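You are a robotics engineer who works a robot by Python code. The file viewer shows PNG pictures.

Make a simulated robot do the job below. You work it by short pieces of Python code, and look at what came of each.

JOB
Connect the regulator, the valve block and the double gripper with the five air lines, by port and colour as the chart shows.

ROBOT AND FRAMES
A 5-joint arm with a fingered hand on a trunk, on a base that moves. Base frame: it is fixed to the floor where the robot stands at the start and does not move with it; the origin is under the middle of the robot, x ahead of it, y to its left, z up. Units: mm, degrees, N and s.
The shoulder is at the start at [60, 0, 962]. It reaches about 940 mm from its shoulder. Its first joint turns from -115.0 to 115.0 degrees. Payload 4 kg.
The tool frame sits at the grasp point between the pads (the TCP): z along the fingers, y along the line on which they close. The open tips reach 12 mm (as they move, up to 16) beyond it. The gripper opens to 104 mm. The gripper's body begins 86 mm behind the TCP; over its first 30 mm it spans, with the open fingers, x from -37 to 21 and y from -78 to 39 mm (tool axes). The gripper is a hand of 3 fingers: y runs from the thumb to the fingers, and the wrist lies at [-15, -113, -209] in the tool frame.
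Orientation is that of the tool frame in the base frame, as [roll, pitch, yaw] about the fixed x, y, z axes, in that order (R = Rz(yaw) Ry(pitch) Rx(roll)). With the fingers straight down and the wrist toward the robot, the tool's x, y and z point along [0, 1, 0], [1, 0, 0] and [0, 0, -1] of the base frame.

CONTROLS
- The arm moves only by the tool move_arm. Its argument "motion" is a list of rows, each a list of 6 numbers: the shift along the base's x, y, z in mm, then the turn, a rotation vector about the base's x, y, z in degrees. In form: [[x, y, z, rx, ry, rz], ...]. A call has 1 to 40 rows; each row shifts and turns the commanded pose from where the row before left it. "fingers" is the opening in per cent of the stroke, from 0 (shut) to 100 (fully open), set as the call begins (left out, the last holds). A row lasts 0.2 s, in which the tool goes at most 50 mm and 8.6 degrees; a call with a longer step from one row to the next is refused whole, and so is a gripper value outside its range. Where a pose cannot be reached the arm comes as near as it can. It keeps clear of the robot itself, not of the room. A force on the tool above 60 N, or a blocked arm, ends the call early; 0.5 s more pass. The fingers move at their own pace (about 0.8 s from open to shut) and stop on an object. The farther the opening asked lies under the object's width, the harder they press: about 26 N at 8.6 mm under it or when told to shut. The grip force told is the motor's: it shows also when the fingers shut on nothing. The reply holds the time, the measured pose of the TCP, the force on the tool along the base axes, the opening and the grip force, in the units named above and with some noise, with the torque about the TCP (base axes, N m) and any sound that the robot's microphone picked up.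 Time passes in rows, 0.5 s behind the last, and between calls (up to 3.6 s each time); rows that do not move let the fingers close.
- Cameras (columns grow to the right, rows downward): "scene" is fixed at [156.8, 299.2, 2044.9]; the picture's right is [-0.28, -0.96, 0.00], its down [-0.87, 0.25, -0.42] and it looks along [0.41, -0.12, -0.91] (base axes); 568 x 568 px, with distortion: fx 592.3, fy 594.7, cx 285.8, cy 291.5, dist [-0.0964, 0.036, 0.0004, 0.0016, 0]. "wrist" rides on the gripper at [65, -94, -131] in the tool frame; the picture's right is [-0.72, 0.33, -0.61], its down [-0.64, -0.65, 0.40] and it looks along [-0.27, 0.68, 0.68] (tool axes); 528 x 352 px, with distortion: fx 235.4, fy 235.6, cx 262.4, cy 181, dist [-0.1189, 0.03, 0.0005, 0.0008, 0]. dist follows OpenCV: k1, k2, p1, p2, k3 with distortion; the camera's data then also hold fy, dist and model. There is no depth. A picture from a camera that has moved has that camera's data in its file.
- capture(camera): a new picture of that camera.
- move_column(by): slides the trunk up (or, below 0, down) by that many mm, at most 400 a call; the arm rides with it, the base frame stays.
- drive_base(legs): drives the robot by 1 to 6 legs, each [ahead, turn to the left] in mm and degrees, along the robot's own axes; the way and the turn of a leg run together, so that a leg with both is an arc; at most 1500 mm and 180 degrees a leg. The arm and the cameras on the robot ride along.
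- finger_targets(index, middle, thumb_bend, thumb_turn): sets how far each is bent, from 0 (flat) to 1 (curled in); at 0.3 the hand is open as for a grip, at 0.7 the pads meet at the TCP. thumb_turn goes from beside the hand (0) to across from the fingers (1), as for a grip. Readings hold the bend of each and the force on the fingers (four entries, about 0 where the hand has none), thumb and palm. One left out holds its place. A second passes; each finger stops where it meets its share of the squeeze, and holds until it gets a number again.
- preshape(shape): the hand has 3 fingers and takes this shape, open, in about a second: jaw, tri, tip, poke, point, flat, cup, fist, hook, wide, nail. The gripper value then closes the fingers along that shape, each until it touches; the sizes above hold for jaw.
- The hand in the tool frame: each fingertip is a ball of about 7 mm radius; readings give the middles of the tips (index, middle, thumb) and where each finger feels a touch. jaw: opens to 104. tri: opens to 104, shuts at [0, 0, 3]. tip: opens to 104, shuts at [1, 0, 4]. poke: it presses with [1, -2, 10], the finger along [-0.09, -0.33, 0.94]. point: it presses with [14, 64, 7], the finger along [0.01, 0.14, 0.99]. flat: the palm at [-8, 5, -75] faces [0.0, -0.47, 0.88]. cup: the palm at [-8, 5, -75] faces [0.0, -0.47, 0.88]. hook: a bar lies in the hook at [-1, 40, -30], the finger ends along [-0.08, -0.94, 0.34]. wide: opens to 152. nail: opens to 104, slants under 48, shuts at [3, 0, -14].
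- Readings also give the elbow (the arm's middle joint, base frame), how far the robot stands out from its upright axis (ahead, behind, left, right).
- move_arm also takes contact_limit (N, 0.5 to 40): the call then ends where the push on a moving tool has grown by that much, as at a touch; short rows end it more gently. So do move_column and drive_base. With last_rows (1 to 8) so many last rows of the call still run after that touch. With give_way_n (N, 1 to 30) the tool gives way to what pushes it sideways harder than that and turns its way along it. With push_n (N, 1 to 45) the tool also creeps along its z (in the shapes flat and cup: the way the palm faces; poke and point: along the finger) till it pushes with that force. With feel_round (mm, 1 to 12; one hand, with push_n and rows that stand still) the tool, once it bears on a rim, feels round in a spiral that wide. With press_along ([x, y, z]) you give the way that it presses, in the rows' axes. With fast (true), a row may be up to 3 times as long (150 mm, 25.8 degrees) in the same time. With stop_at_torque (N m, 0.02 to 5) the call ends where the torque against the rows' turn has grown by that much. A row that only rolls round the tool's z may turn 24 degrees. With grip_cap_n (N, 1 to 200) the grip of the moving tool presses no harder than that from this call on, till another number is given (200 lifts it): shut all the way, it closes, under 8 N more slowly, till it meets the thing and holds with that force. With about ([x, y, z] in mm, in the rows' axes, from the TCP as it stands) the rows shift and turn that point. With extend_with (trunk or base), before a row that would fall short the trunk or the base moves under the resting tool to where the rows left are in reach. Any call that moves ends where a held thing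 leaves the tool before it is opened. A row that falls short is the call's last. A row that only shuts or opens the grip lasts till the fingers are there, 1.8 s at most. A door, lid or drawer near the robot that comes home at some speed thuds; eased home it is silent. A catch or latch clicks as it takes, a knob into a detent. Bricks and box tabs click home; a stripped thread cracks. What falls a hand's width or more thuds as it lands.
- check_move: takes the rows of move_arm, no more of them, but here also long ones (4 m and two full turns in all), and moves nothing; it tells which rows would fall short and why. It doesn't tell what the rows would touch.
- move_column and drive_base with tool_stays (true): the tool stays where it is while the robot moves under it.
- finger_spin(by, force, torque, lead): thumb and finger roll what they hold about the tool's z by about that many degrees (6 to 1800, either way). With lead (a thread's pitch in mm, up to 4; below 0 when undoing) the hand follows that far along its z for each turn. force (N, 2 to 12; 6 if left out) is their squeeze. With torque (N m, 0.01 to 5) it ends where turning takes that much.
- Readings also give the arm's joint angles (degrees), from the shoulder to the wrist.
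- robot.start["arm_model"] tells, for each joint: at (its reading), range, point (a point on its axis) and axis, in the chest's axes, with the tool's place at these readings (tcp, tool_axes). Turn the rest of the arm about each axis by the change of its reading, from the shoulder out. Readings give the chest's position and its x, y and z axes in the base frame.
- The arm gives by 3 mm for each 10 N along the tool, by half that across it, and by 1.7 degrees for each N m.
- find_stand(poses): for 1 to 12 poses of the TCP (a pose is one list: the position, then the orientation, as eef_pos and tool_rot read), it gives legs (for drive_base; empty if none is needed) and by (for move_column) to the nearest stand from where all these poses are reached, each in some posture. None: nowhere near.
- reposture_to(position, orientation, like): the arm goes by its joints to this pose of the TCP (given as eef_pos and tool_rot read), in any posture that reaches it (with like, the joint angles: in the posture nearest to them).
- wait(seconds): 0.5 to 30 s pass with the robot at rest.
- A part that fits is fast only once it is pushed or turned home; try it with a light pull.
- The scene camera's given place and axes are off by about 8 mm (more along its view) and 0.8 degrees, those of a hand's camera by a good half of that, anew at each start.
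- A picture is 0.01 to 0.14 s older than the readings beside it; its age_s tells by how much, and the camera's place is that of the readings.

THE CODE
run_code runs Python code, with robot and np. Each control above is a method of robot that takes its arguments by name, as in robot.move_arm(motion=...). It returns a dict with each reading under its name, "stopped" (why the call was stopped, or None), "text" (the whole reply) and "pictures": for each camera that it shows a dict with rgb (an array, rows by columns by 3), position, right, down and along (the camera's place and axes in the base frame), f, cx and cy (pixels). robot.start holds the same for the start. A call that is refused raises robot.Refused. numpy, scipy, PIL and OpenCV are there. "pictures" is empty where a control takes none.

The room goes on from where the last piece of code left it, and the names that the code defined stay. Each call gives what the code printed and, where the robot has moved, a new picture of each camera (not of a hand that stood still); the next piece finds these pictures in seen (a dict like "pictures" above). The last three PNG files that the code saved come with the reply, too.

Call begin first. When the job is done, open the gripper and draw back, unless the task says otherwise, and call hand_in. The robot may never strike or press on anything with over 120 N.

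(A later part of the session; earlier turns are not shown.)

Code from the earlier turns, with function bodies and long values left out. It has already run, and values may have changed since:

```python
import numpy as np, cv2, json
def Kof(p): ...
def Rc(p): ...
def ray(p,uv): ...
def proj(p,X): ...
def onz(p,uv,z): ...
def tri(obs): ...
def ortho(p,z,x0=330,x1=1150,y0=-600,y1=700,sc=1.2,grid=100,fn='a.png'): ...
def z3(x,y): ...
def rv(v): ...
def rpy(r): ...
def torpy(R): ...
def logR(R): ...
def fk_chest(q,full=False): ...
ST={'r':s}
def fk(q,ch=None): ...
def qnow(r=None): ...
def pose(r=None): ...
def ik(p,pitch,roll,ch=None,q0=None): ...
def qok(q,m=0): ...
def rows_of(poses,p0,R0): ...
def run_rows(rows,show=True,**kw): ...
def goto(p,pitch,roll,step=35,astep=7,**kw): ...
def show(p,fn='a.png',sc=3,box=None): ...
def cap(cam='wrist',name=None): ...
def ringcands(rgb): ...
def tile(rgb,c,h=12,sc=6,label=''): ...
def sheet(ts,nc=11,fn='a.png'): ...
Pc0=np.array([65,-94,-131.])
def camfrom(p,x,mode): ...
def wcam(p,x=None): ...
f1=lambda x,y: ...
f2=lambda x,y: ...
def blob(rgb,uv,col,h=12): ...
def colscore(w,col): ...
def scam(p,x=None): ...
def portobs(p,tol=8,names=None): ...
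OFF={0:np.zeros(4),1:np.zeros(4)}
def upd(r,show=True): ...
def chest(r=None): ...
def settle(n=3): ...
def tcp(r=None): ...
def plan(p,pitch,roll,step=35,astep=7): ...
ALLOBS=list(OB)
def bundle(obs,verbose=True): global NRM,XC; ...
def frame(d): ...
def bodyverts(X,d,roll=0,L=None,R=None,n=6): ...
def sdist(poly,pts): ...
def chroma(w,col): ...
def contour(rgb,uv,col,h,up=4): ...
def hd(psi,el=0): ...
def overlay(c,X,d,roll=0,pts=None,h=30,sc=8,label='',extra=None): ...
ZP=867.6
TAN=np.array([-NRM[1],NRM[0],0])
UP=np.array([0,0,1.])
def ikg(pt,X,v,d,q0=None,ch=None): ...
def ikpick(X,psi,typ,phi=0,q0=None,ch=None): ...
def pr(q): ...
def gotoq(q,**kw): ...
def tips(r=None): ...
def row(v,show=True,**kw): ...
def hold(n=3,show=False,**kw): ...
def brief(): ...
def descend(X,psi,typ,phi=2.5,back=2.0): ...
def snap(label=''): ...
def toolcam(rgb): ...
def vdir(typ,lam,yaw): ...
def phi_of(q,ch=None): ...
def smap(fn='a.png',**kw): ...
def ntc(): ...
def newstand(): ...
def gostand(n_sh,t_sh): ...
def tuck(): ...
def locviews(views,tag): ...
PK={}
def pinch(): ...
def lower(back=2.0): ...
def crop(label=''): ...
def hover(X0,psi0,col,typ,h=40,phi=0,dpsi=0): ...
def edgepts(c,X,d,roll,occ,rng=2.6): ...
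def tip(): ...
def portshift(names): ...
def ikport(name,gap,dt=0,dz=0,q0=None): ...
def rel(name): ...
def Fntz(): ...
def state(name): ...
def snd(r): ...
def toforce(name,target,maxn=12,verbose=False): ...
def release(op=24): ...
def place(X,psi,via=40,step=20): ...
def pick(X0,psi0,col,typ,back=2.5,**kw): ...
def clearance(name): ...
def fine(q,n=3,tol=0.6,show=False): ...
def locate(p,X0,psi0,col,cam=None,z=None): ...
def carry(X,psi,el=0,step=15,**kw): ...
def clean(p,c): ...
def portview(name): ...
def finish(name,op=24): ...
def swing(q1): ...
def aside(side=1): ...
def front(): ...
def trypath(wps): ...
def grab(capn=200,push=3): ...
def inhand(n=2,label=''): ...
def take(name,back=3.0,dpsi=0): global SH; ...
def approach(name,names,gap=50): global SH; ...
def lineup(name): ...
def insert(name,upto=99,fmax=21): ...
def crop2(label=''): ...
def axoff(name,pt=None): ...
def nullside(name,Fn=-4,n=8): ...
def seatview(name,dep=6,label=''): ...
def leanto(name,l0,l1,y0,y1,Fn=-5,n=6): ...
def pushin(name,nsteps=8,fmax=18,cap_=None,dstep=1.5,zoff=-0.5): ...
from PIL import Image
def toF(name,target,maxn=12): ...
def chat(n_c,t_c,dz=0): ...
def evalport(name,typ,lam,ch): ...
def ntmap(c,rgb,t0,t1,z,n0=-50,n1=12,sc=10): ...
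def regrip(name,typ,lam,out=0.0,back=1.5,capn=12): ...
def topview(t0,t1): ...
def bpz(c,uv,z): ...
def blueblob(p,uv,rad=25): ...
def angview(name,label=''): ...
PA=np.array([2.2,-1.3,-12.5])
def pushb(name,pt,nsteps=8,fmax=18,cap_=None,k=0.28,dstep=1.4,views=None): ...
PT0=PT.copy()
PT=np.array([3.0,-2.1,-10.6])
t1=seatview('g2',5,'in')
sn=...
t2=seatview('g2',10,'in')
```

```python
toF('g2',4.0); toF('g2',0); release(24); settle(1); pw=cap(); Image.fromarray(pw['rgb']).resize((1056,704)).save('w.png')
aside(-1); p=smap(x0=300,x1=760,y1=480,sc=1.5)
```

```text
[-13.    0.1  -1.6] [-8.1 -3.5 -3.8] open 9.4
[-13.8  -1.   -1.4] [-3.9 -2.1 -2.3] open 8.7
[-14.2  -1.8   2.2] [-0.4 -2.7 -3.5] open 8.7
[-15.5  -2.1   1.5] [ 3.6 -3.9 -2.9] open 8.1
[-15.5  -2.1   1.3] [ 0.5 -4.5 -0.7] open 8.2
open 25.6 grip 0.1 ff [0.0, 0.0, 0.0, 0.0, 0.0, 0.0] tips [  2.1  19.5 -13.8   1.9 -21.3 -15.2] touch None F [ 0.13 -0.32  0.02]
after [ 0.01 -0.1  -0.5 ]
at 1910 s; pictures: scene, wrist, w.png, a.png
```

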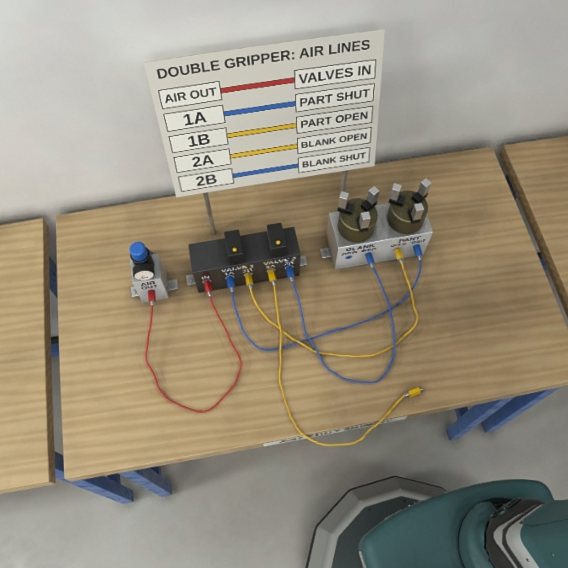

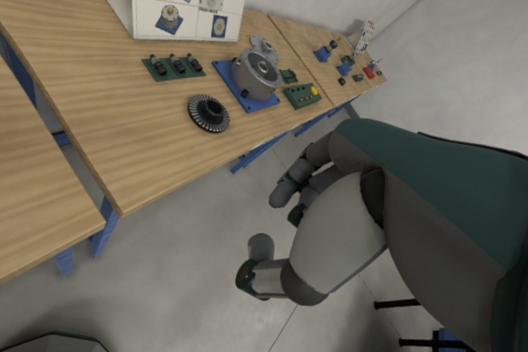

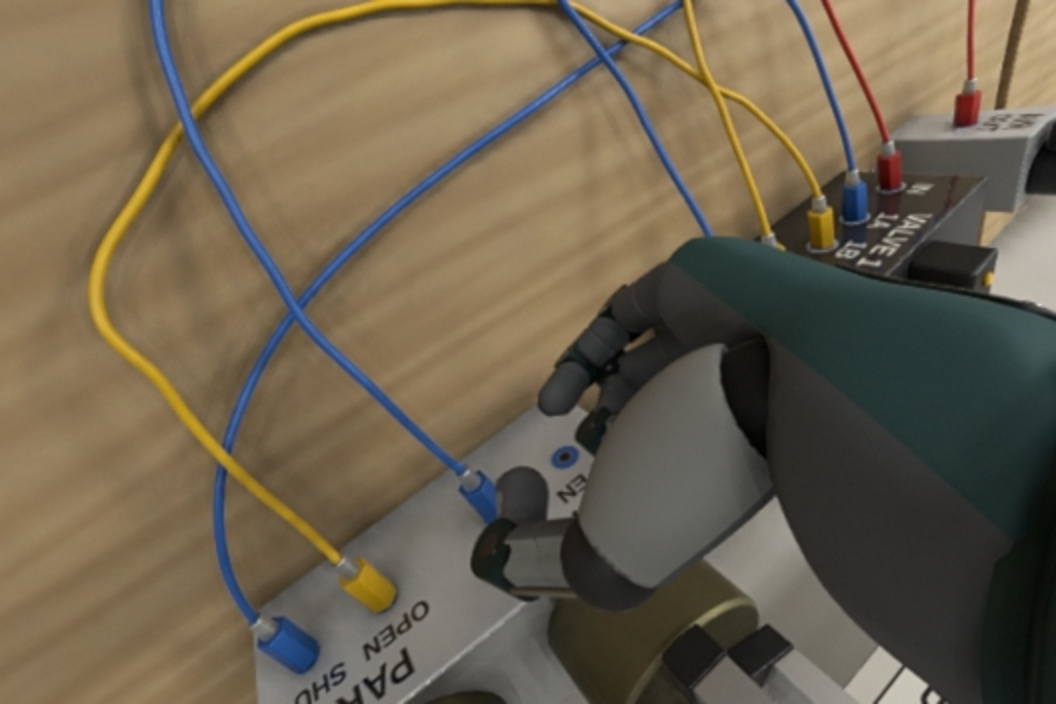

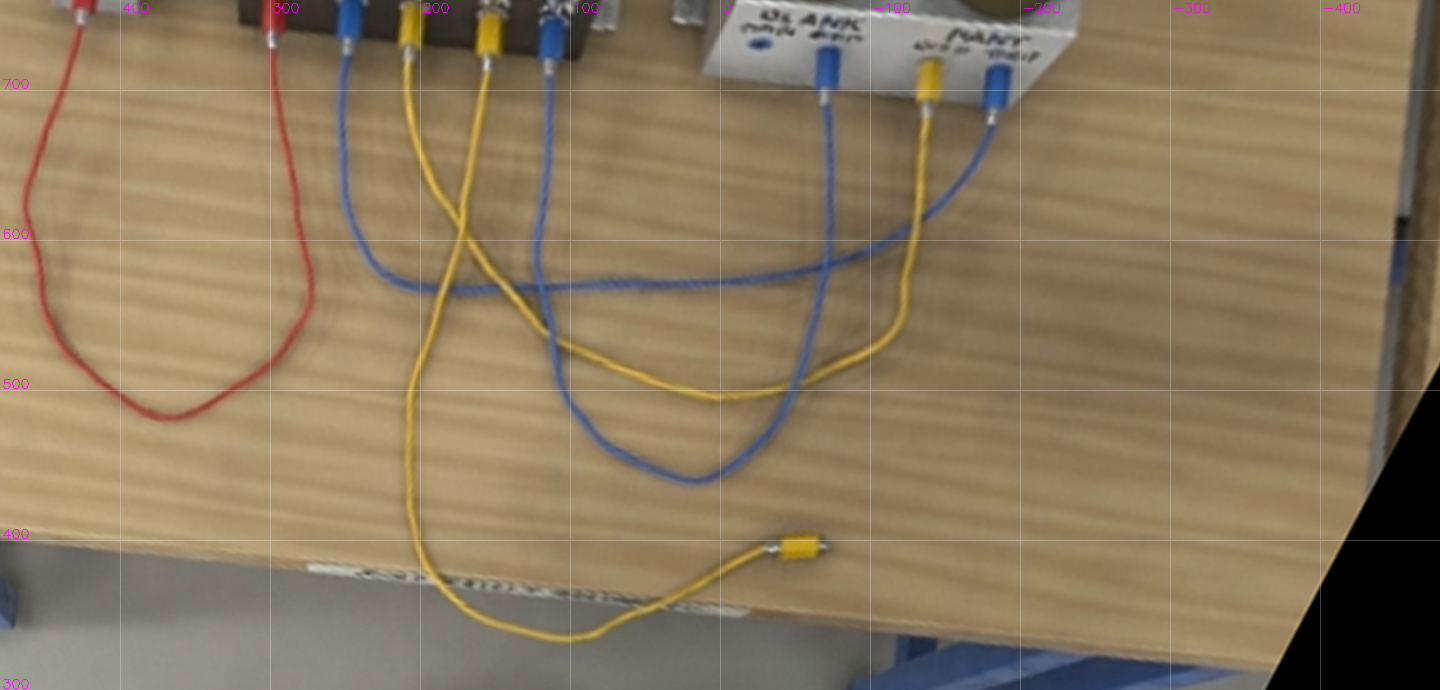

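```python
c0,R0=chest(); n0,t0_,h0=ntc()
for nc,tc in ((-30,160),(-35,165)):
    ch=chat(nc,tc); print([ (np.round(x[0]).tolist(),round(x[1],1),round(x[2],1)) for x in [ikpick(np.array([396,-53,ZP+h]),-88,'B',0,None,ch) for h in (0,80)]]); print(evalport('g1','B',27,ch))
front(); gostand(25,162)
locviews([([600,-60,990],140,10),([615,-30,985],138,10)],'s%d_'%ST['stand']); bundle(ALLOBS,False); print(OFF[ST['stand']], ntc())
```

```text
[([29.0, 52.0, 137.0, -55.0, -43.0], 0.0, 29.0), ([29.0, 35.0, 144.0, -44.0, -43.0], 0.0, 29.0)]
(array([  11.,   62.,   73.,   23., -113.]), 0.0, 'ydir t,z', np.float64(0.74), np.float64(-0.68), {'cam': [-122.0, -14.0, 120.0], 'wrist': [-86.0, 43.0, 211.0], 'thenar': [-53.0, 3.0, 44.0], 'pip': [-28.0, 47.0, -11.0], 'mid': [-3.0, 26.0, 14.0], 'body': [-11.0, 59.0, 62.0], 'body3': [-11.0, 88.0, 35.0]})
[([30.0, 52.0, 136.0, -54.0, -43.0], 0.0, 29.4), ([30.0, 35.0, 142.0, -44.0, -43.0], 0.0, 29.4)]
(array([  11.,   63.,   71.,   24., -114.]), 0.0, 'ydir t,z', np.float64(0.74), np.float64(-0.68), {'cam': [-122.0, -14.0, 120.0], 'wrist': [-86.0, 44.0, 211.0], 'thenar': [-53.0, 3.0, 44.0], 'pip': [-28.0, 47.0, -11.0], 'mid': [-3.0, 26.0, 14.0], 'body': [-11.0, 59.0, 61.0], 'body3': [-11.0, 88.0, 35.0]})
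t 1924.7 p [ 499.8    98.61 1169.22] F [0.4, -1.1, -0.4] open 25.6 0.0 q [ -0.1  -5.7 133.2  15.4  -0.1] stop: None
t 1926.2 p [ 462.06  105.24 1168.97] F [-0.5, 0.0, -0.5] open 25.6 0.0 q [ -0.1  -5.7 133.2  15.4  -0.1] stop: None
n,t,heading (np.float64(-33.08843243773065), np.float64(161.27268677628575), np.float64(-8.748339921115996))
s14_0 [('g1', [-0.6, 0.5]), ('g2', [-1.1, 7.9])]
s14_1 [('g1', [-0.4, 0.0]), ('g2', [-0.3, 7.7])]
[0. 0. 0. 0.] (np.float64(-32.95944338770845), np.float64(161.32016232905843), np.float64(-8.74834039247678))
at 1933 s; pictures: scene, wrist, a.png
```

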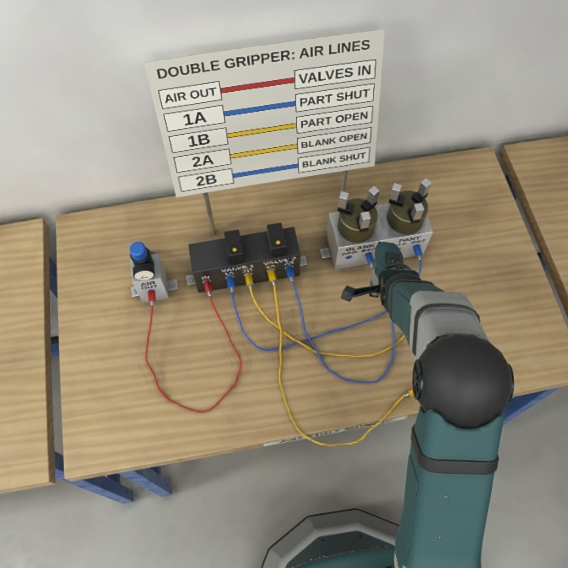

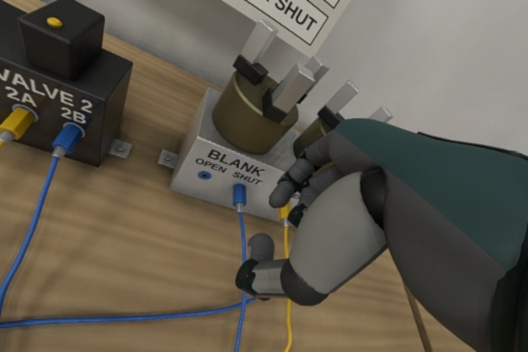

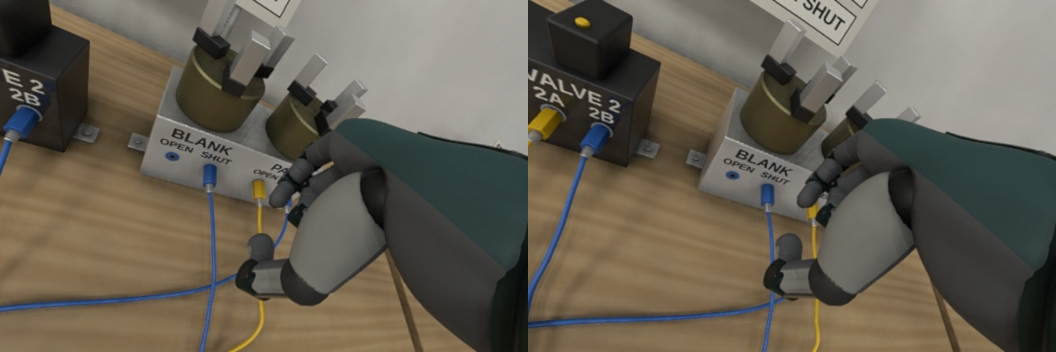

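```python
def overview(t,n=-62,z=45,lam=20):
    X=NRM*(706+n)+TAN*t+UP*(910+z); q,e=ikg(PA,X,vdir('A',lam,0),NRM,None); assert e<0.5,(q,e); return q
q=overview(-5); print(q,fk(q)[0]+fk(q)[1]@Pc0)
goto([590,-50,1000],*pr(qnow()),show=False); q1=overview(-5,n=-110,z=70); gotoq(q1,show=False); gotoq(q,step=12,show=False); settle(2)
Image.fromarray(topview(45,-115)).save('b.png')
```

```text
[14.98 52.23 84.94 26.18 84.05] [ 658.53  -72.27 1116.94]
at 1939 s; pictures: scene, wrist, b.png
```

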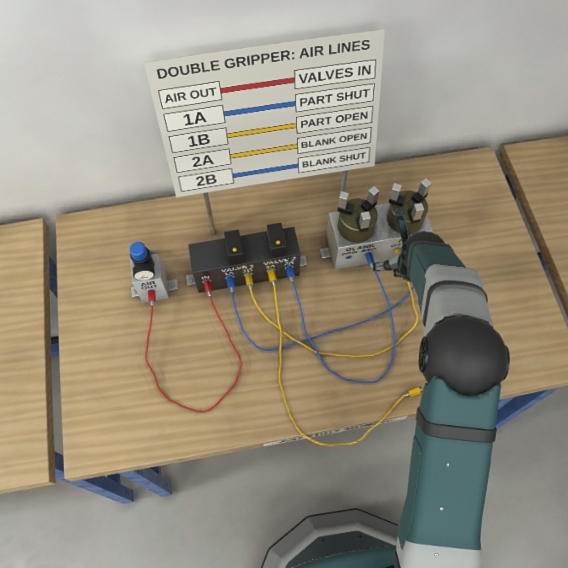

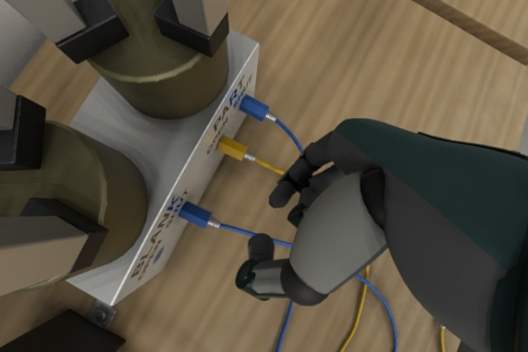

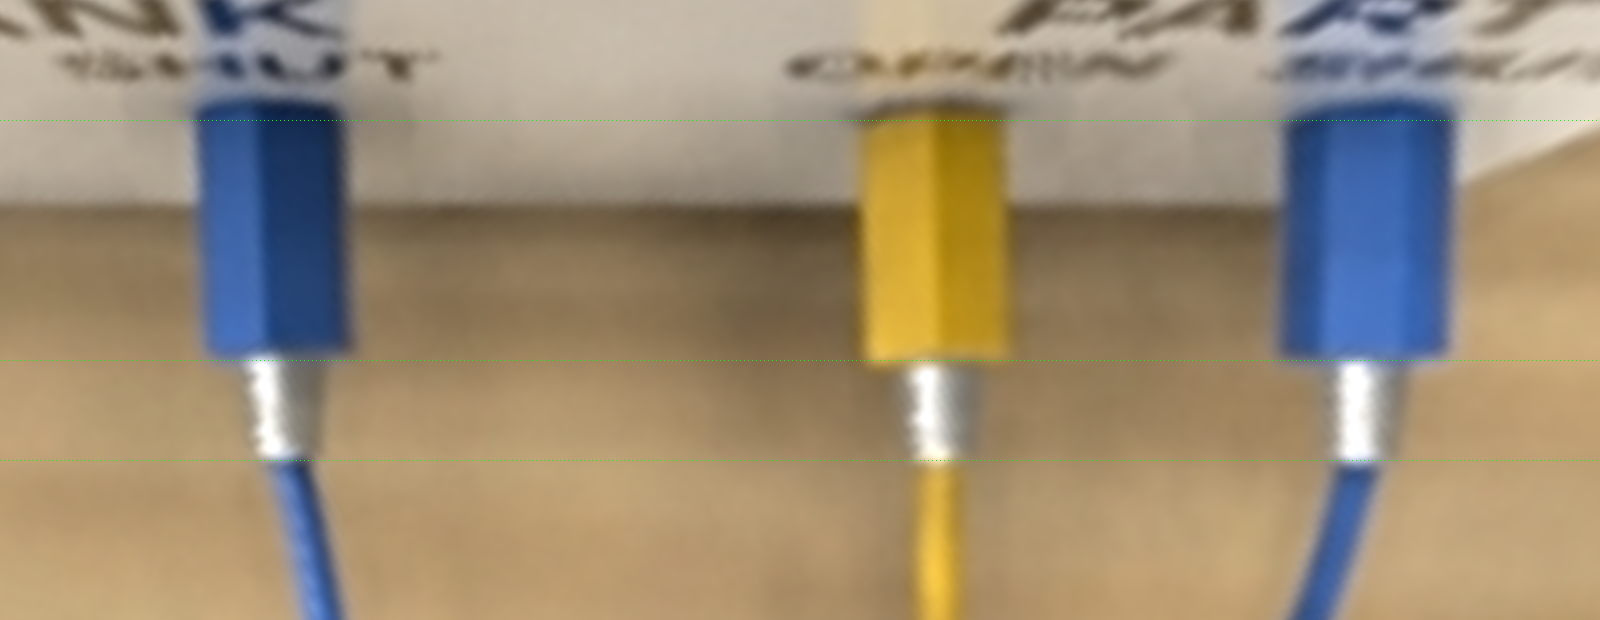

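```python
gotoq(q1,step=15,show=False); goto([500,-50,1010],145,0,show=False)
hover([396,-53],-88,'y','B'); sheet(PK['t'],1)
```

```text
plug [394.04 -48.6  867.6 ] psi -85.6 lam 30.1 [ 20.51  52.31 137.86 -56.48 -43.97] 2.686578429742886e-13
at 1949 s; pictures: scene, wrist, a.png
```

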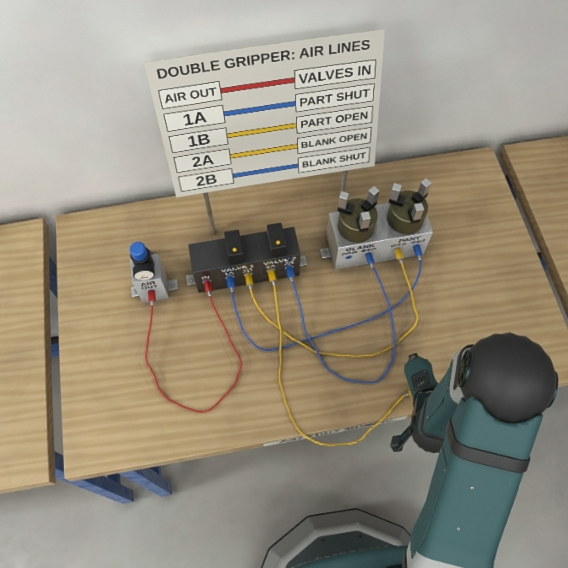

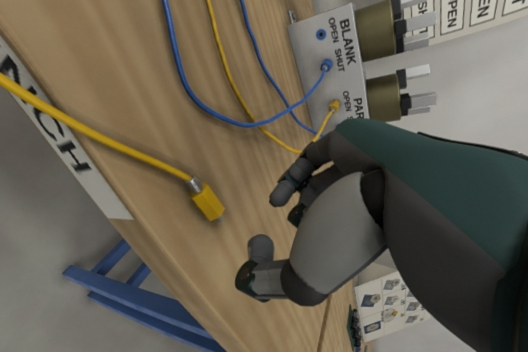

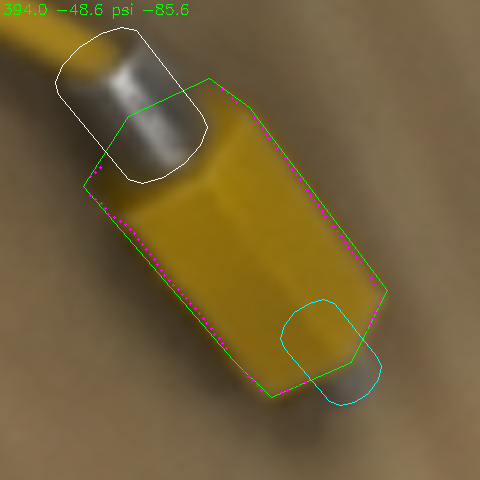

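```python
ok=take('g1',4.0); print(ok)
```

```text
fine err [0.3 0.6 0.4]
fine err [-0.5  0.2  0.1]
open 27.6 grip 0.1 ff [4.2, 0.1, 0.0, 0.0, 0.1, 0.1] tips [  2.8  21.1 -13.9   1.8 -22.1 -15.3] touch [[4.6, 16.4, -6.2], None, None] F [-0.08  0.87  3.6 ]
pinch-G [-0.47  0.26  0.15] None
open 10.7 grip 4.8 ff [5.5, 0.0, 0.0, 0.0, 5.0, 0.0] tips [  2.7  12.7 -14.1   3.6 -14.5 -15.3] touch [[3.4, 7.2, -13.6], None, [3.6, -9.6, -13.1]] F [0.45 0.7  2.29]
open 8.2 grip 11.5 ff [10.3, 0.1, 0.0, 0.0, 10.1, 0.0] tips [  4.1  11.1 -13.5   2.8 -13.9 -15.1] touch [[4.1, 5.3, -10.3], None, [4.4, -8.8, -11.4]] F [ 0.09 -0.11 -0.3 ]
in hand (from bench) [  0.73  -0.18 -12.7 ] [-0.87  0.    0.49]
inhand [  0.3   -1.96 -10.4   29.06   3.49   4.17] n 59 cost 0.04 tip [-18.8   -0.63   0.22]
g1 [   2.75   61.3    76.37   17.14 -111.49] 2.754548773218323e-13 phi 42.0
   cam [-130.  -13.  112.]   wrist [-100.   43.  205.]   thenar [-56.   3.  41.]   pip [-26.  47. -12.]   mid [-3. 25. 14.]   body [-14.  58.  61.]   body2 [-7. 62. 21.]   body3 [-12.  87.  35.]
True
at 1965 s; pictures: scene, wrist, a.png
```

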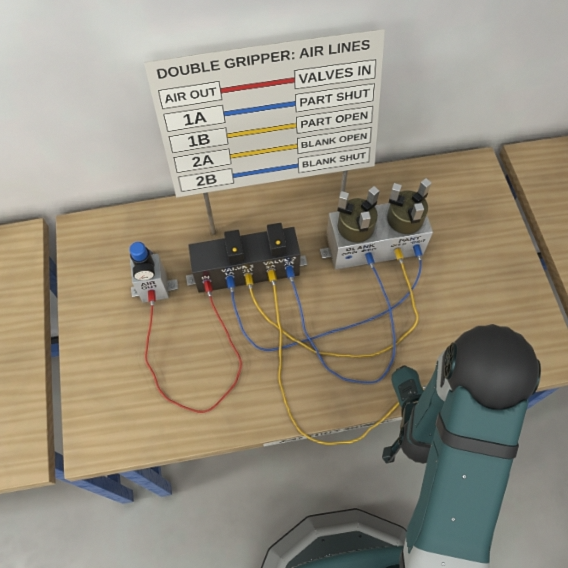

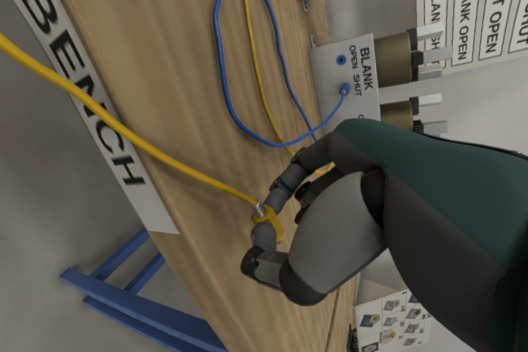

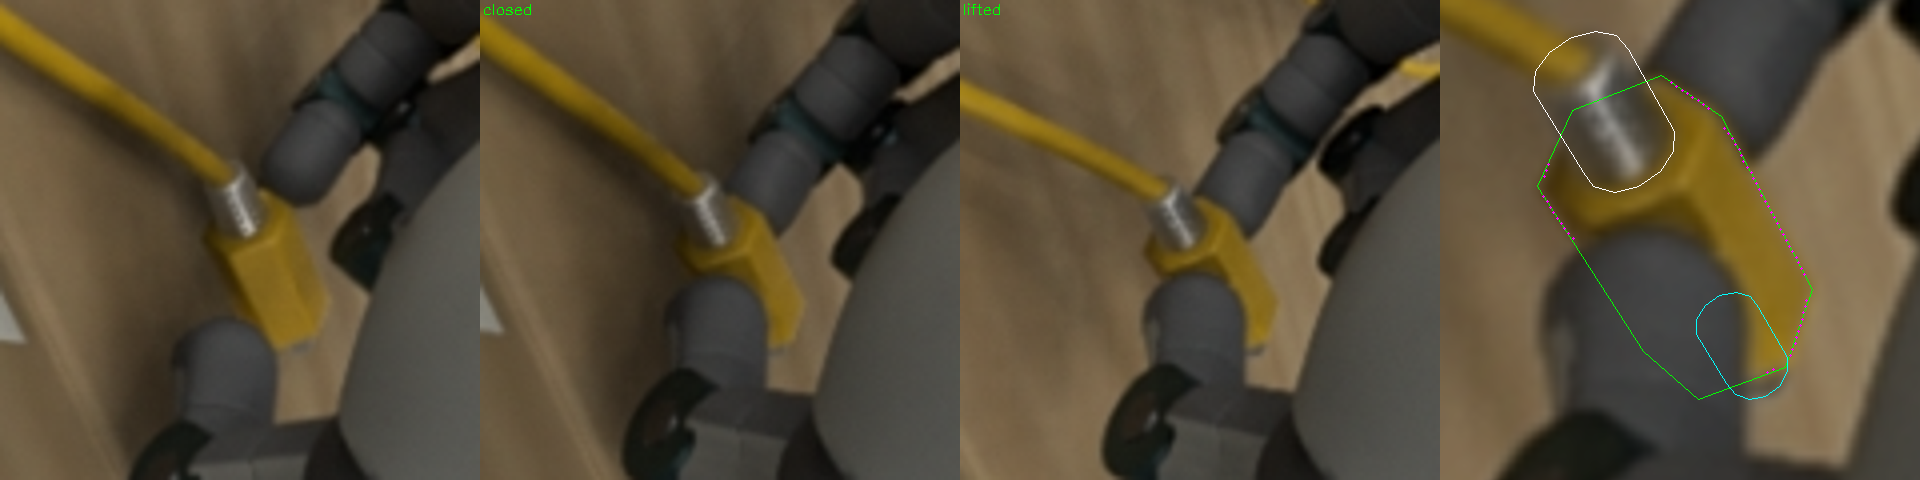

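```python
wps=[([430,-70,925],-66,5),([490,-75,965],-44,10),([560,-48,978],-24,12),([618,-18,960],-11,8),([645,-8,928],-6,2)]
out=trypath(wps); ims=[]
for (q,e) in out:
    assert e<0.5
    r=gotoq(q,step=12,astep=4,show=False); print(r['opening'],r['stopped']); ims.append(cap('scene')['rgb'][220:480,180:528])
t=inhand(); s_=portshift(['g1']); sheet(ims,3); Image.fromarray(np.clip(t*1.5,0,255).astype(np.uint8)).save('b.png')
```

```text
[430, -70, 925] -66 5 [ 19.  39. 134. -31. -63.] pitch 141 e 0.0
[490, -75, 965] -44 10 [ 15.  35. 125. -18. -84.] pitch 143 e 0.0
[560, -48, 978] -24 12 [  9.  38. 116. -12. -99.] pitch 143 e 0.0
[618, -18, 960] -11 8 [   5.   45.  104.   -2. -108.] pitch 147 e 0.0
[645, -8, 928] -6 2 [   3.   52.   94.    7. -112.] pitch 153 e 0.0
8.2 None
9.1 None
8.5 None
8.4 None
8.5 None
inhand [ -0.1   -2.15 -10.86  23.45   3.08  12.81] n 62 cost 0.08 tip [-20.17  -0.97  -2.16]
no ports seen
at 1973 s; pictures: scene, wrist, a.png, b.png
```

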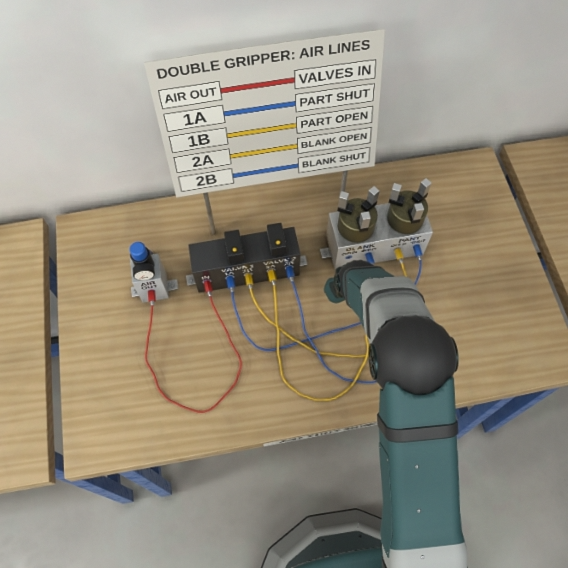

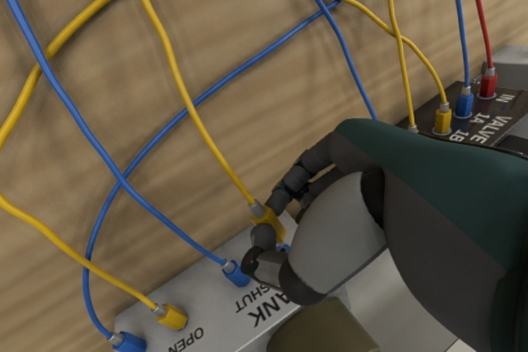

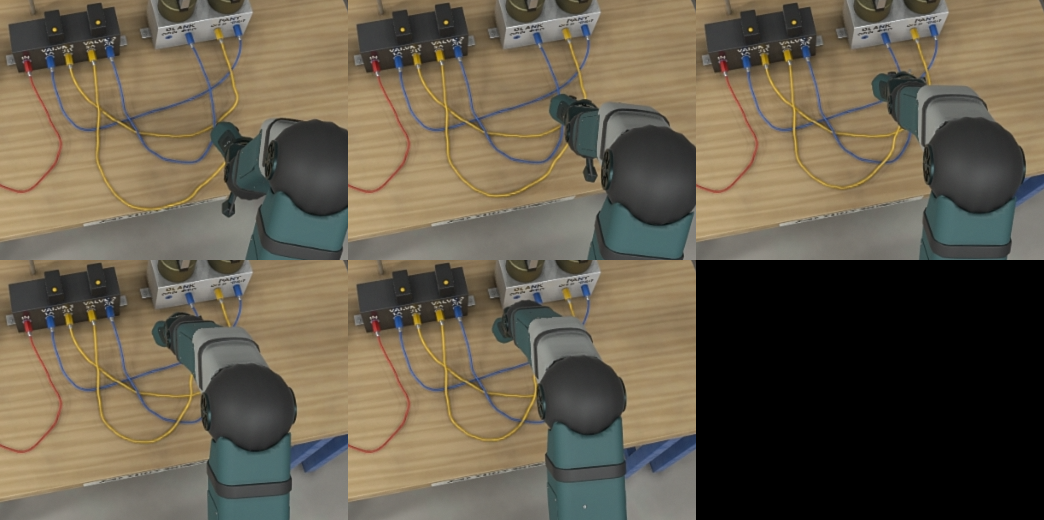

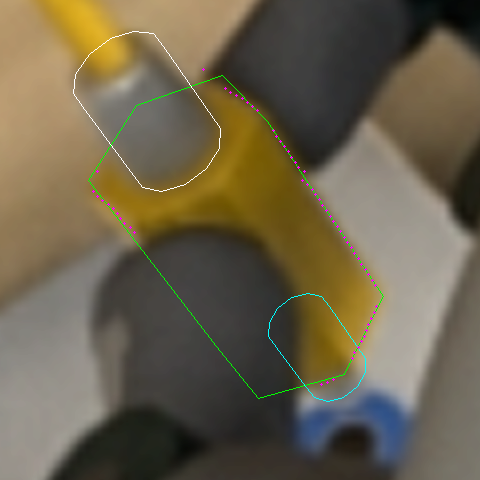

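```python
SH=np.zeros(3); t=inhand(); clearance('g1'); lineup('g1'); PK['t'].append(crop('gap4')); sheet([np.clip(x*1.7,0,255).astype(np.uint8) for x in PK['t']],2); print(axoff('g1',PT),axoff('g1',PT0)); brief()
```

```text
inhand [ -0.06  -2.08 -10.81  22.89   2.69  12.6 ] n 62 cost 0.07 tip [-20.21  -1.05  -2.3 ]
g1 [   2.8    63.44   70.05   26.62 -107.79] 1.9954752162591542e-13 phi 40.5
   cam [-121.  -11.  121.]   wrist [-78.  40. 213.]   thenar [-52.   4.  44.]   pip [-24.  48. -10.]   mid [-1. 24. 13.]   body [-5. 56. 62.]   body2 [-2. 61. 22.]   body3 [-3. 85. 37.]
fine err [ 0.4 -0.2 -0.7]
fine err [ 0.3 -0.8 -0.9]
rel [-3.55 -0.95 -0.88 -0.27 -0.08] F [ 0.34  0.08 -0.16] open 8.5 grip 11.8 ff [10.0, 0.0, 0.0, 0.0, 9.7, 0.0] None []
[-28.19  -1.66  -1.97] [-28.82  -2.09  -2.37]
open 8.5 grip 11.8 ff [10.0, 0.0, 0.0, 0.0, 9.7, 0.0] tips [  3.2   8.8 -14.1   3.4 -14.8 -14.5] touch [[3.2, 5.8, -11.1], None, [3.5, -8.9, -10.8]] F [ 0.35  0.04 -0.16]
at 1984 s; pictures: scene, wrist, a.png
```

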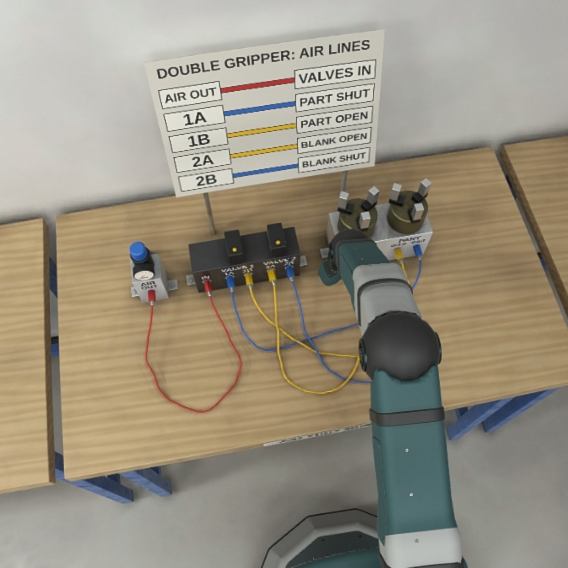

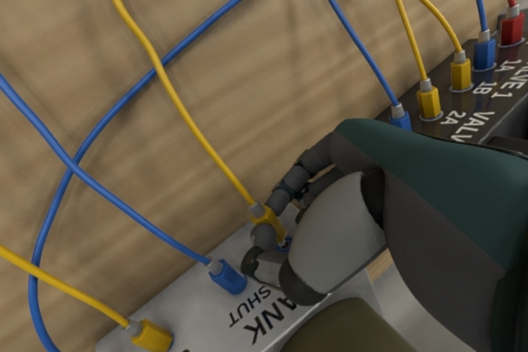

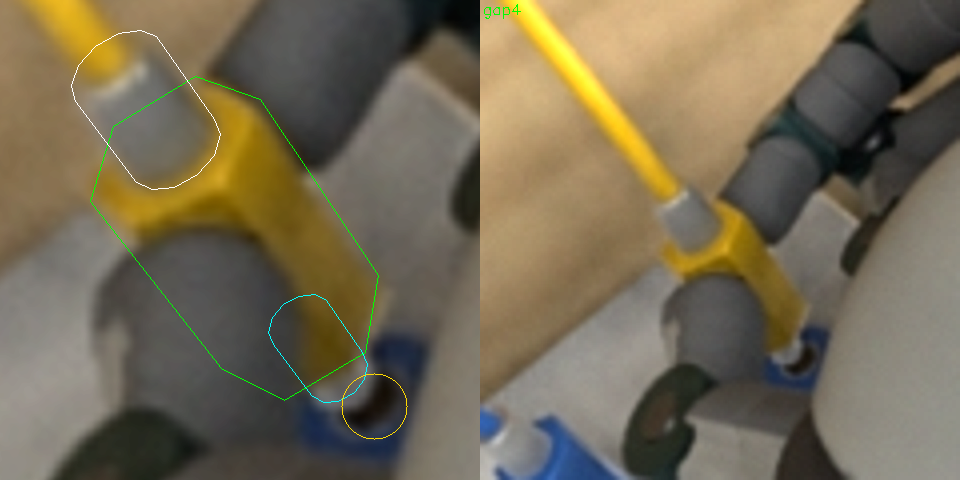

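```python
PT=np.array([3.2,-2.2,-10.6])
run_rows([list(NRM*0.9+TAN*0.4+UP*0.3)+[0,0,0]]*2,show=False); hold(2); print(axoff('g1',PT),Fntz())
sn=pushin('g1',7,fmax=4.5,cap_=12,zoff=-0.5)
t1=seatview('g1',3,'in')
if axoff('g1',PT)[0]>-24 and np.linalg.norm(Fntz()[1:])<6:
    hold(3,fingers=0,grip_cap_n=10); leanto('g1',23,28.5,2.7,1.5,Fn=-5,n=3)
t2=seatview('g1',4,'lean'); sheet([t1,t2,cv2.resize(crop('in'),t1.shape[1::-1])],3)
```

```text
[-25.68  -0.88  -0.02] [-0.11 -0.02  0.  ]
[-24.6  -1.   -1.2] [-0.6  0.  -1. ] grip 5 open 8.7 ff [7.0, 0.0, 0.0, 0.1, 6.0, 0.0] 
[-22.4  -0.   -0.4] [-1.8  0.  -2. ] grip 12 open 8.1 ff [11.7, 0.0, 0.1, 0.0, 10.2, 0.0] 
[-22.   -0.2  -0.4] [-2.4  0.2 -1.2] grip 12 open 8.1 ff [11.3, 0.1, 0.0, 0.1, 9.9, 0.0] 
[-22.   0.   0.] [-3.6  0.6 -1.9] grip 12 open 8.1 ff [12.3, 0.0, 0.0, 0.0, 10.0, 0.0] 
[-20.6   0.8  -0.6] [-5.   0.3 -2.3] grip 12 open 8.2 ff [12.1, 0.1, 0.0, 0.1, 10.3, 0.1] 
[-19.9    0.65  -1.25] [-4.18  0.51 -2.79] 10.1 9.4
[-19.3   -0.75  -1.17] [-5.33  1.25 -3.2 ] 9.6 9.5
[-19.66  -0.88  -1.4 ] [-2.96  0.58 -3.72] 10.4 9.3
at 1998 s; pictures: scene, wrist, a.png
```

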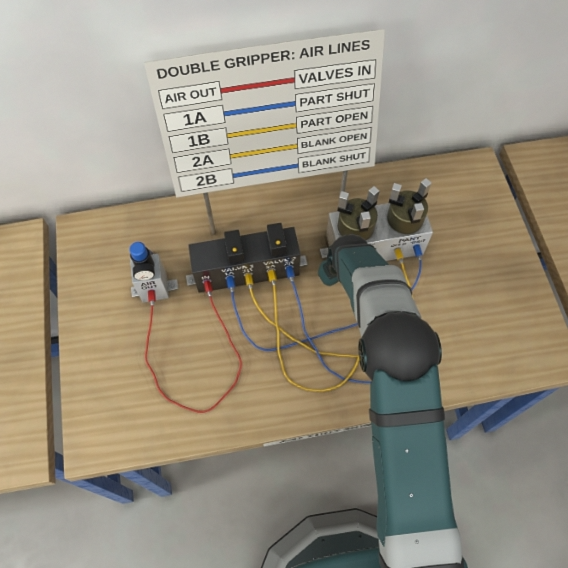

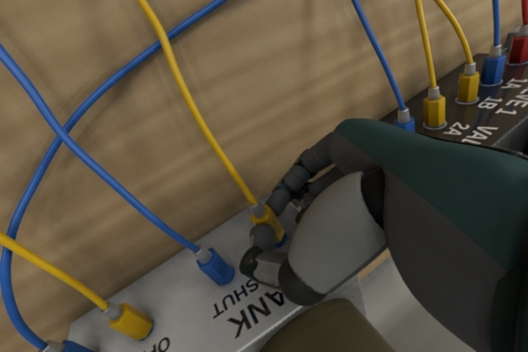

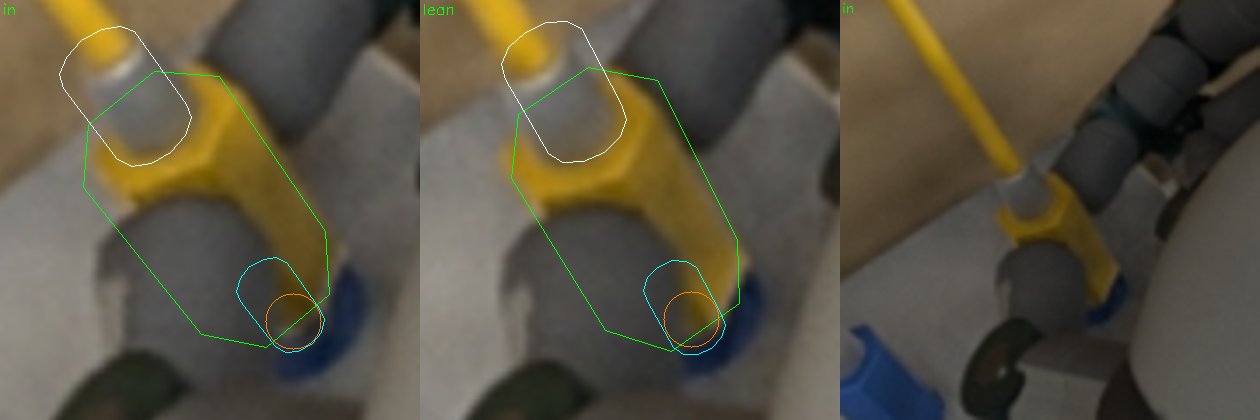

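```python
sn=pushin('g1',4,fmax=11,cap_=14,zoff=-0.3)
if not sn: sn=pushin('g1',7,fmax=17,cap_=18,zoff=-0.3)
t3=seatview('g1',10,'in'); sheet([t2,t3,cv2.resize(crop('in'),t1.shape[1::-1])],3); print(sn)
```

```text
[-19.1  -1.2  -0.7] [-7.2 -0.9 -2.6] grip 14 open 9.1 ff [14.1, 0.0, 0.1, 0.0, 13.2, 0.1] 
[-18.5   0.   -0.3] [-6.8 -1.1 -2.8] grip 14 open 9.1 ff [13.9, 0.0, 0.0, 0.0, 13.8, 0.1] 
[-18.6  -1.   -0.7] [-9.9 -1.5 -1.9] grip 14 open 8.9 ff [14.1, 0.0, 0.0, 0.1, 15.1, 0.0] 
[-17.5   0.   -0.2] [-11.4  -1.9  -2.4] grip 15 open 9.0 ff [14.9, 0.0, 0.0, 0.0, 16.4, 0.0] 
[-17.3  -0.   -0.3] [-13.1  -1.7  -3.3] grip 18 open 8.8 ff [18.5, 0.1, 0.0, 0.0, 19.7, 0.0] 
SNAP
[-13.9  -0.3   0.2] [-9.7 -1.9 -3.4] grip 18 open 8.6 ff [17.2, 0.0, 0.1, 0.0, 19.6, 0.1] 
[-14.   -0.4   0.3] [-10.2  -2.5  -3.3] grip 18 open 8.5 ff [17.1, 0.0, 0.0, 0.0, 19.6, 0.1] 
[-13.   -0.7   0.3] [-13.1  -4.   -4. ] grip 18 open 8.4 ff [17.8, 0.0, 0.1, 0.0, 20.2, 0.1] 
True
at 2009 s; pictures: scene, wrist, a.png
```

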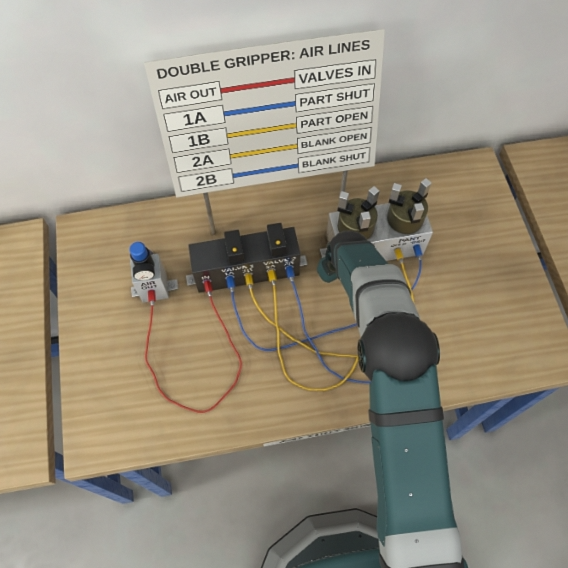

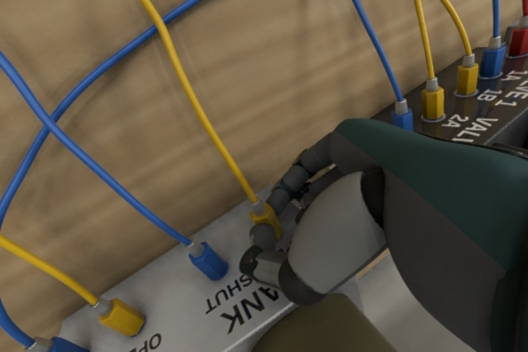

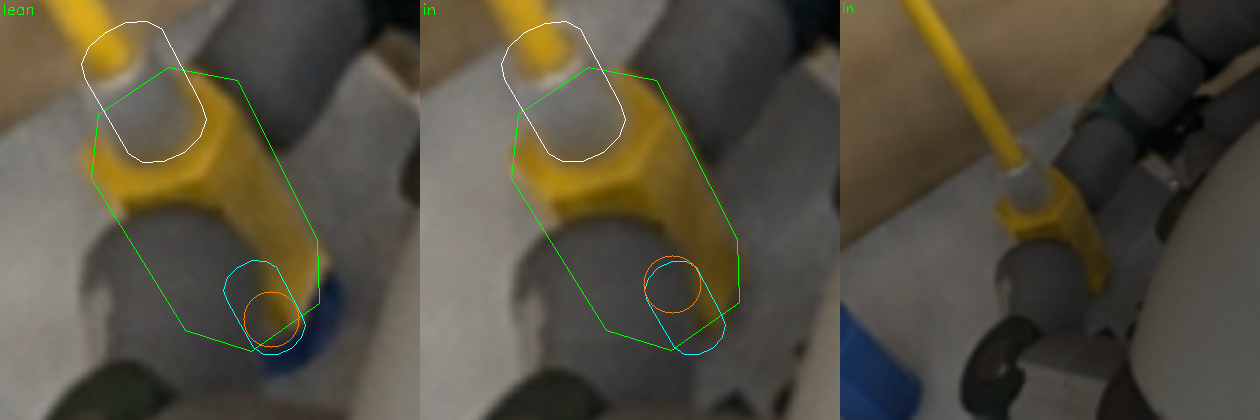

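```python
toF('g1',4.0); toF('g1',0); release(24)
goto([590,0,1010],145,0,show=False)
ims=[]
def look(t,t0,t1):
    q1=overview(t,n=-110,z=70); gotoq(q1,show=False); gotoq(overview(t),step=12,show=False); settle(2)
    ps=[cap() for i in range(4)]; rgb=np.clip(np.mean([p['rgb'] for p in ps],0)*1.4,0,255).astype(np.uint8)
    im=ntmap(wcam(ps[0]),rgb,t0,t1,910,sc=7); gotoq(q1,step=15,show=False); return im
ims.append(look(5,95,-125)); ims.append(look(245,395,175)); ims.append(look(440,545,325))
w=min(i.shape[1] for i in ims); Image.fromarray(np.vstack([i[:,:w] for i in ims])).save('b.png')
```

```text
[-13.6  -1.5  -0.1] [-9.3 -3.  -2. ] open 8.4
[-13.9  -1.6   0. ] [-4.9 -1.7 -2.6] open 8.4
[-14.1  -2.6  -0.1] [-0.6 -1.2 -2.7] open 7.8
[-15.1  -1.6  -0.5] [ 2.1 -3.8 -0.8] open 7.7
[-15.3  -2.5  -0.4] [ 3.7 -3.4 -0.6] open 7.2
[-15.2  -2.3  -0.4] [ 2.4 -1.4  0.1] open 7.3
[-15.   -3.3  -1. ] [0.1 1.2 1. ] open 8.2
open 25.2 grip 0.1 ff [0.0, 0.0, 0.1, 0.0, 0.1, 0.1] tips [  2.3  20.2 -13.8   1.9 -19.8 -15.3] touch None F [0.28 0.22 0.53]
after [-0.19 -0.12  0.4 ]
at 2045 s; pictures: scene, wrist, b.png
```

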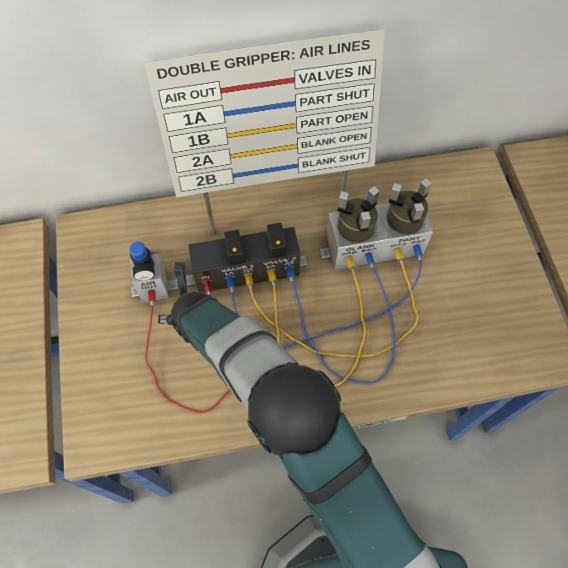

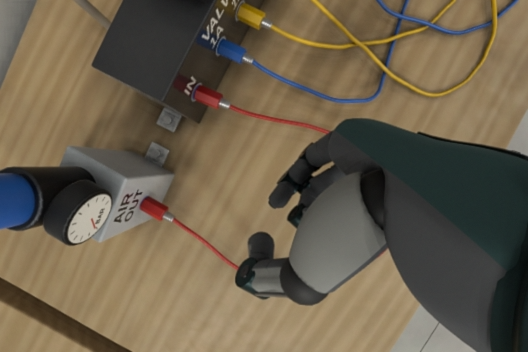

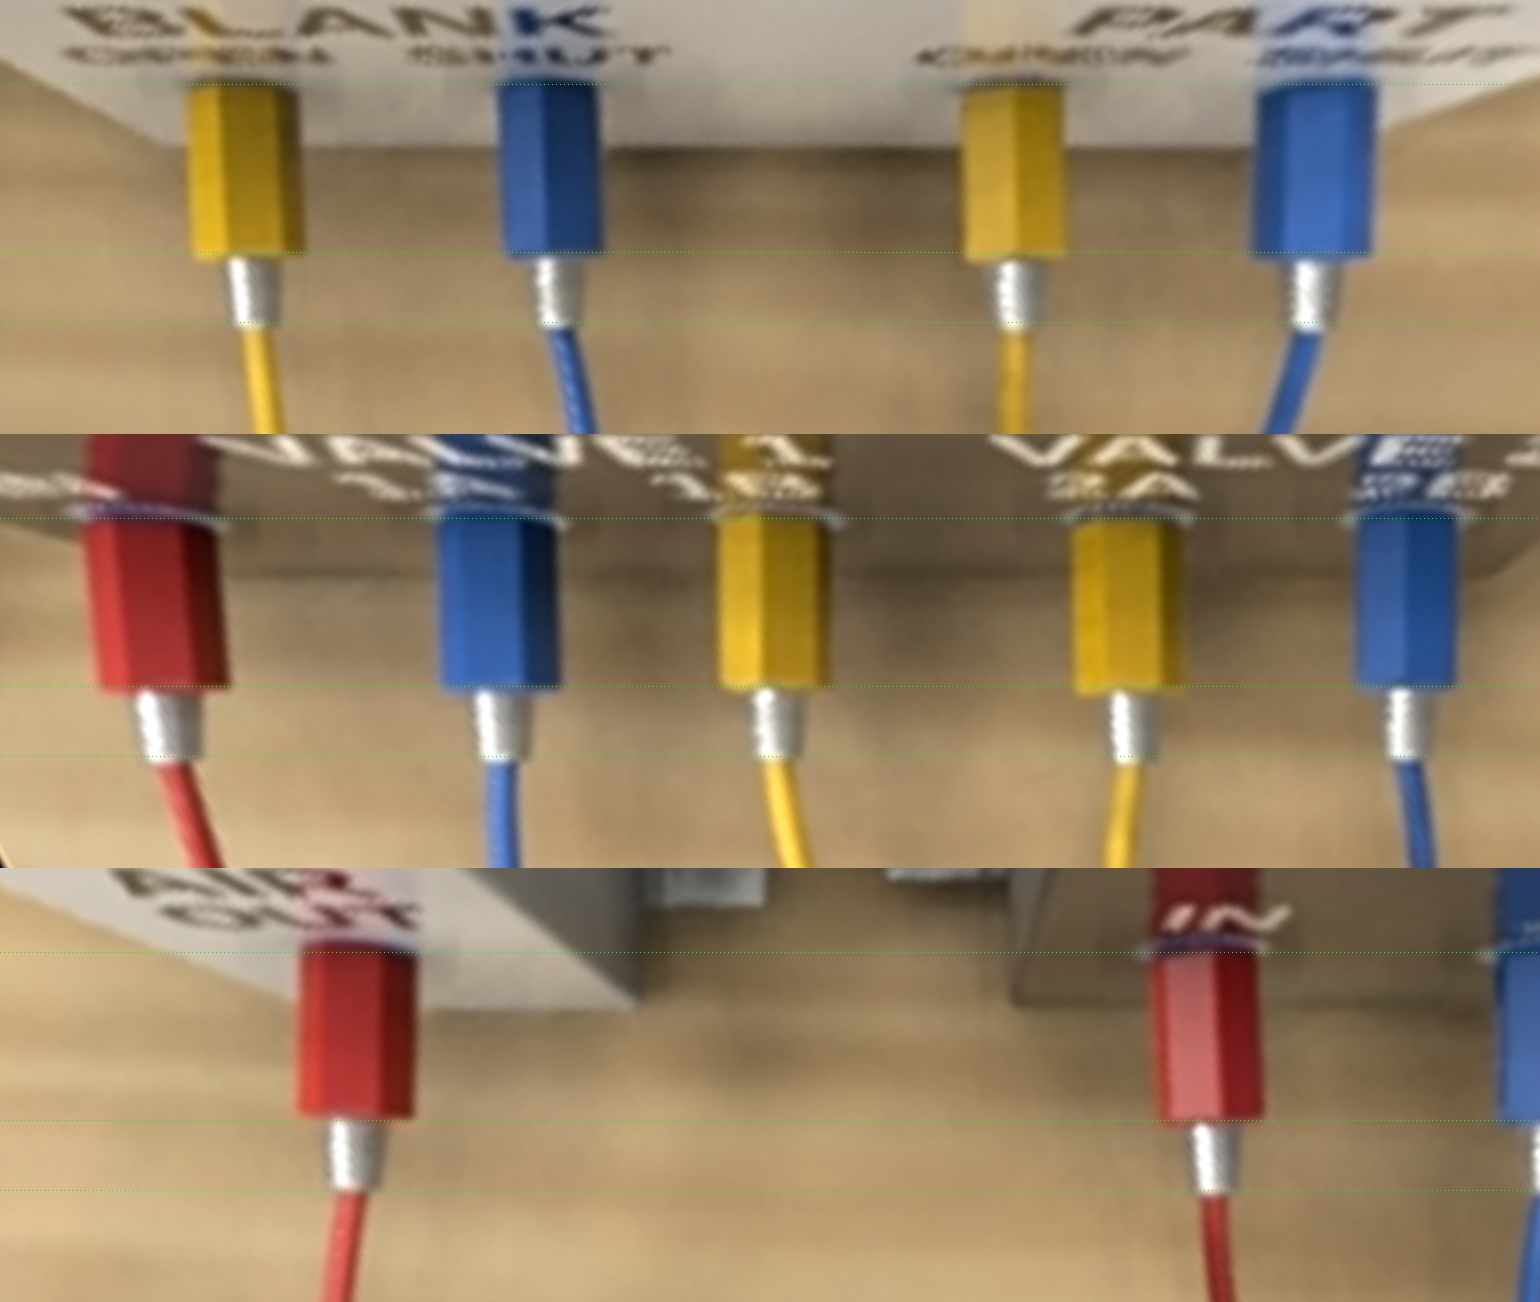

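```python
tuck(); hold(6,fingers=100,grip_cap_n=200); upd(robot.drive_base(legs=[[-200,0]]),False); upd(robot.wait(seconds=5),False); brief(); print(tcp()[0])
ps=[cap('scene') for i in range(4)]; rgb=np.mean([p['rgb'] for p in ps],0).astype(np.uint8)
Image.fromarray(rgb[20:440,110:470]).resize((1260,1470),Image.LANCZOS).save('b.png')
```

```text
open 104.2 grip 0.1 ff [0.1, 0.0, 0.0, 0.0, 0.0, 0.0] tips [ -0.2  59.3   2.3  -0.3 -60.5   1.7] touch None F [-0.16 -0.02  0.04]
[ 255.19  137.04 1169.61]
at 2061 s; pictures: scene, wrist, b.png
```

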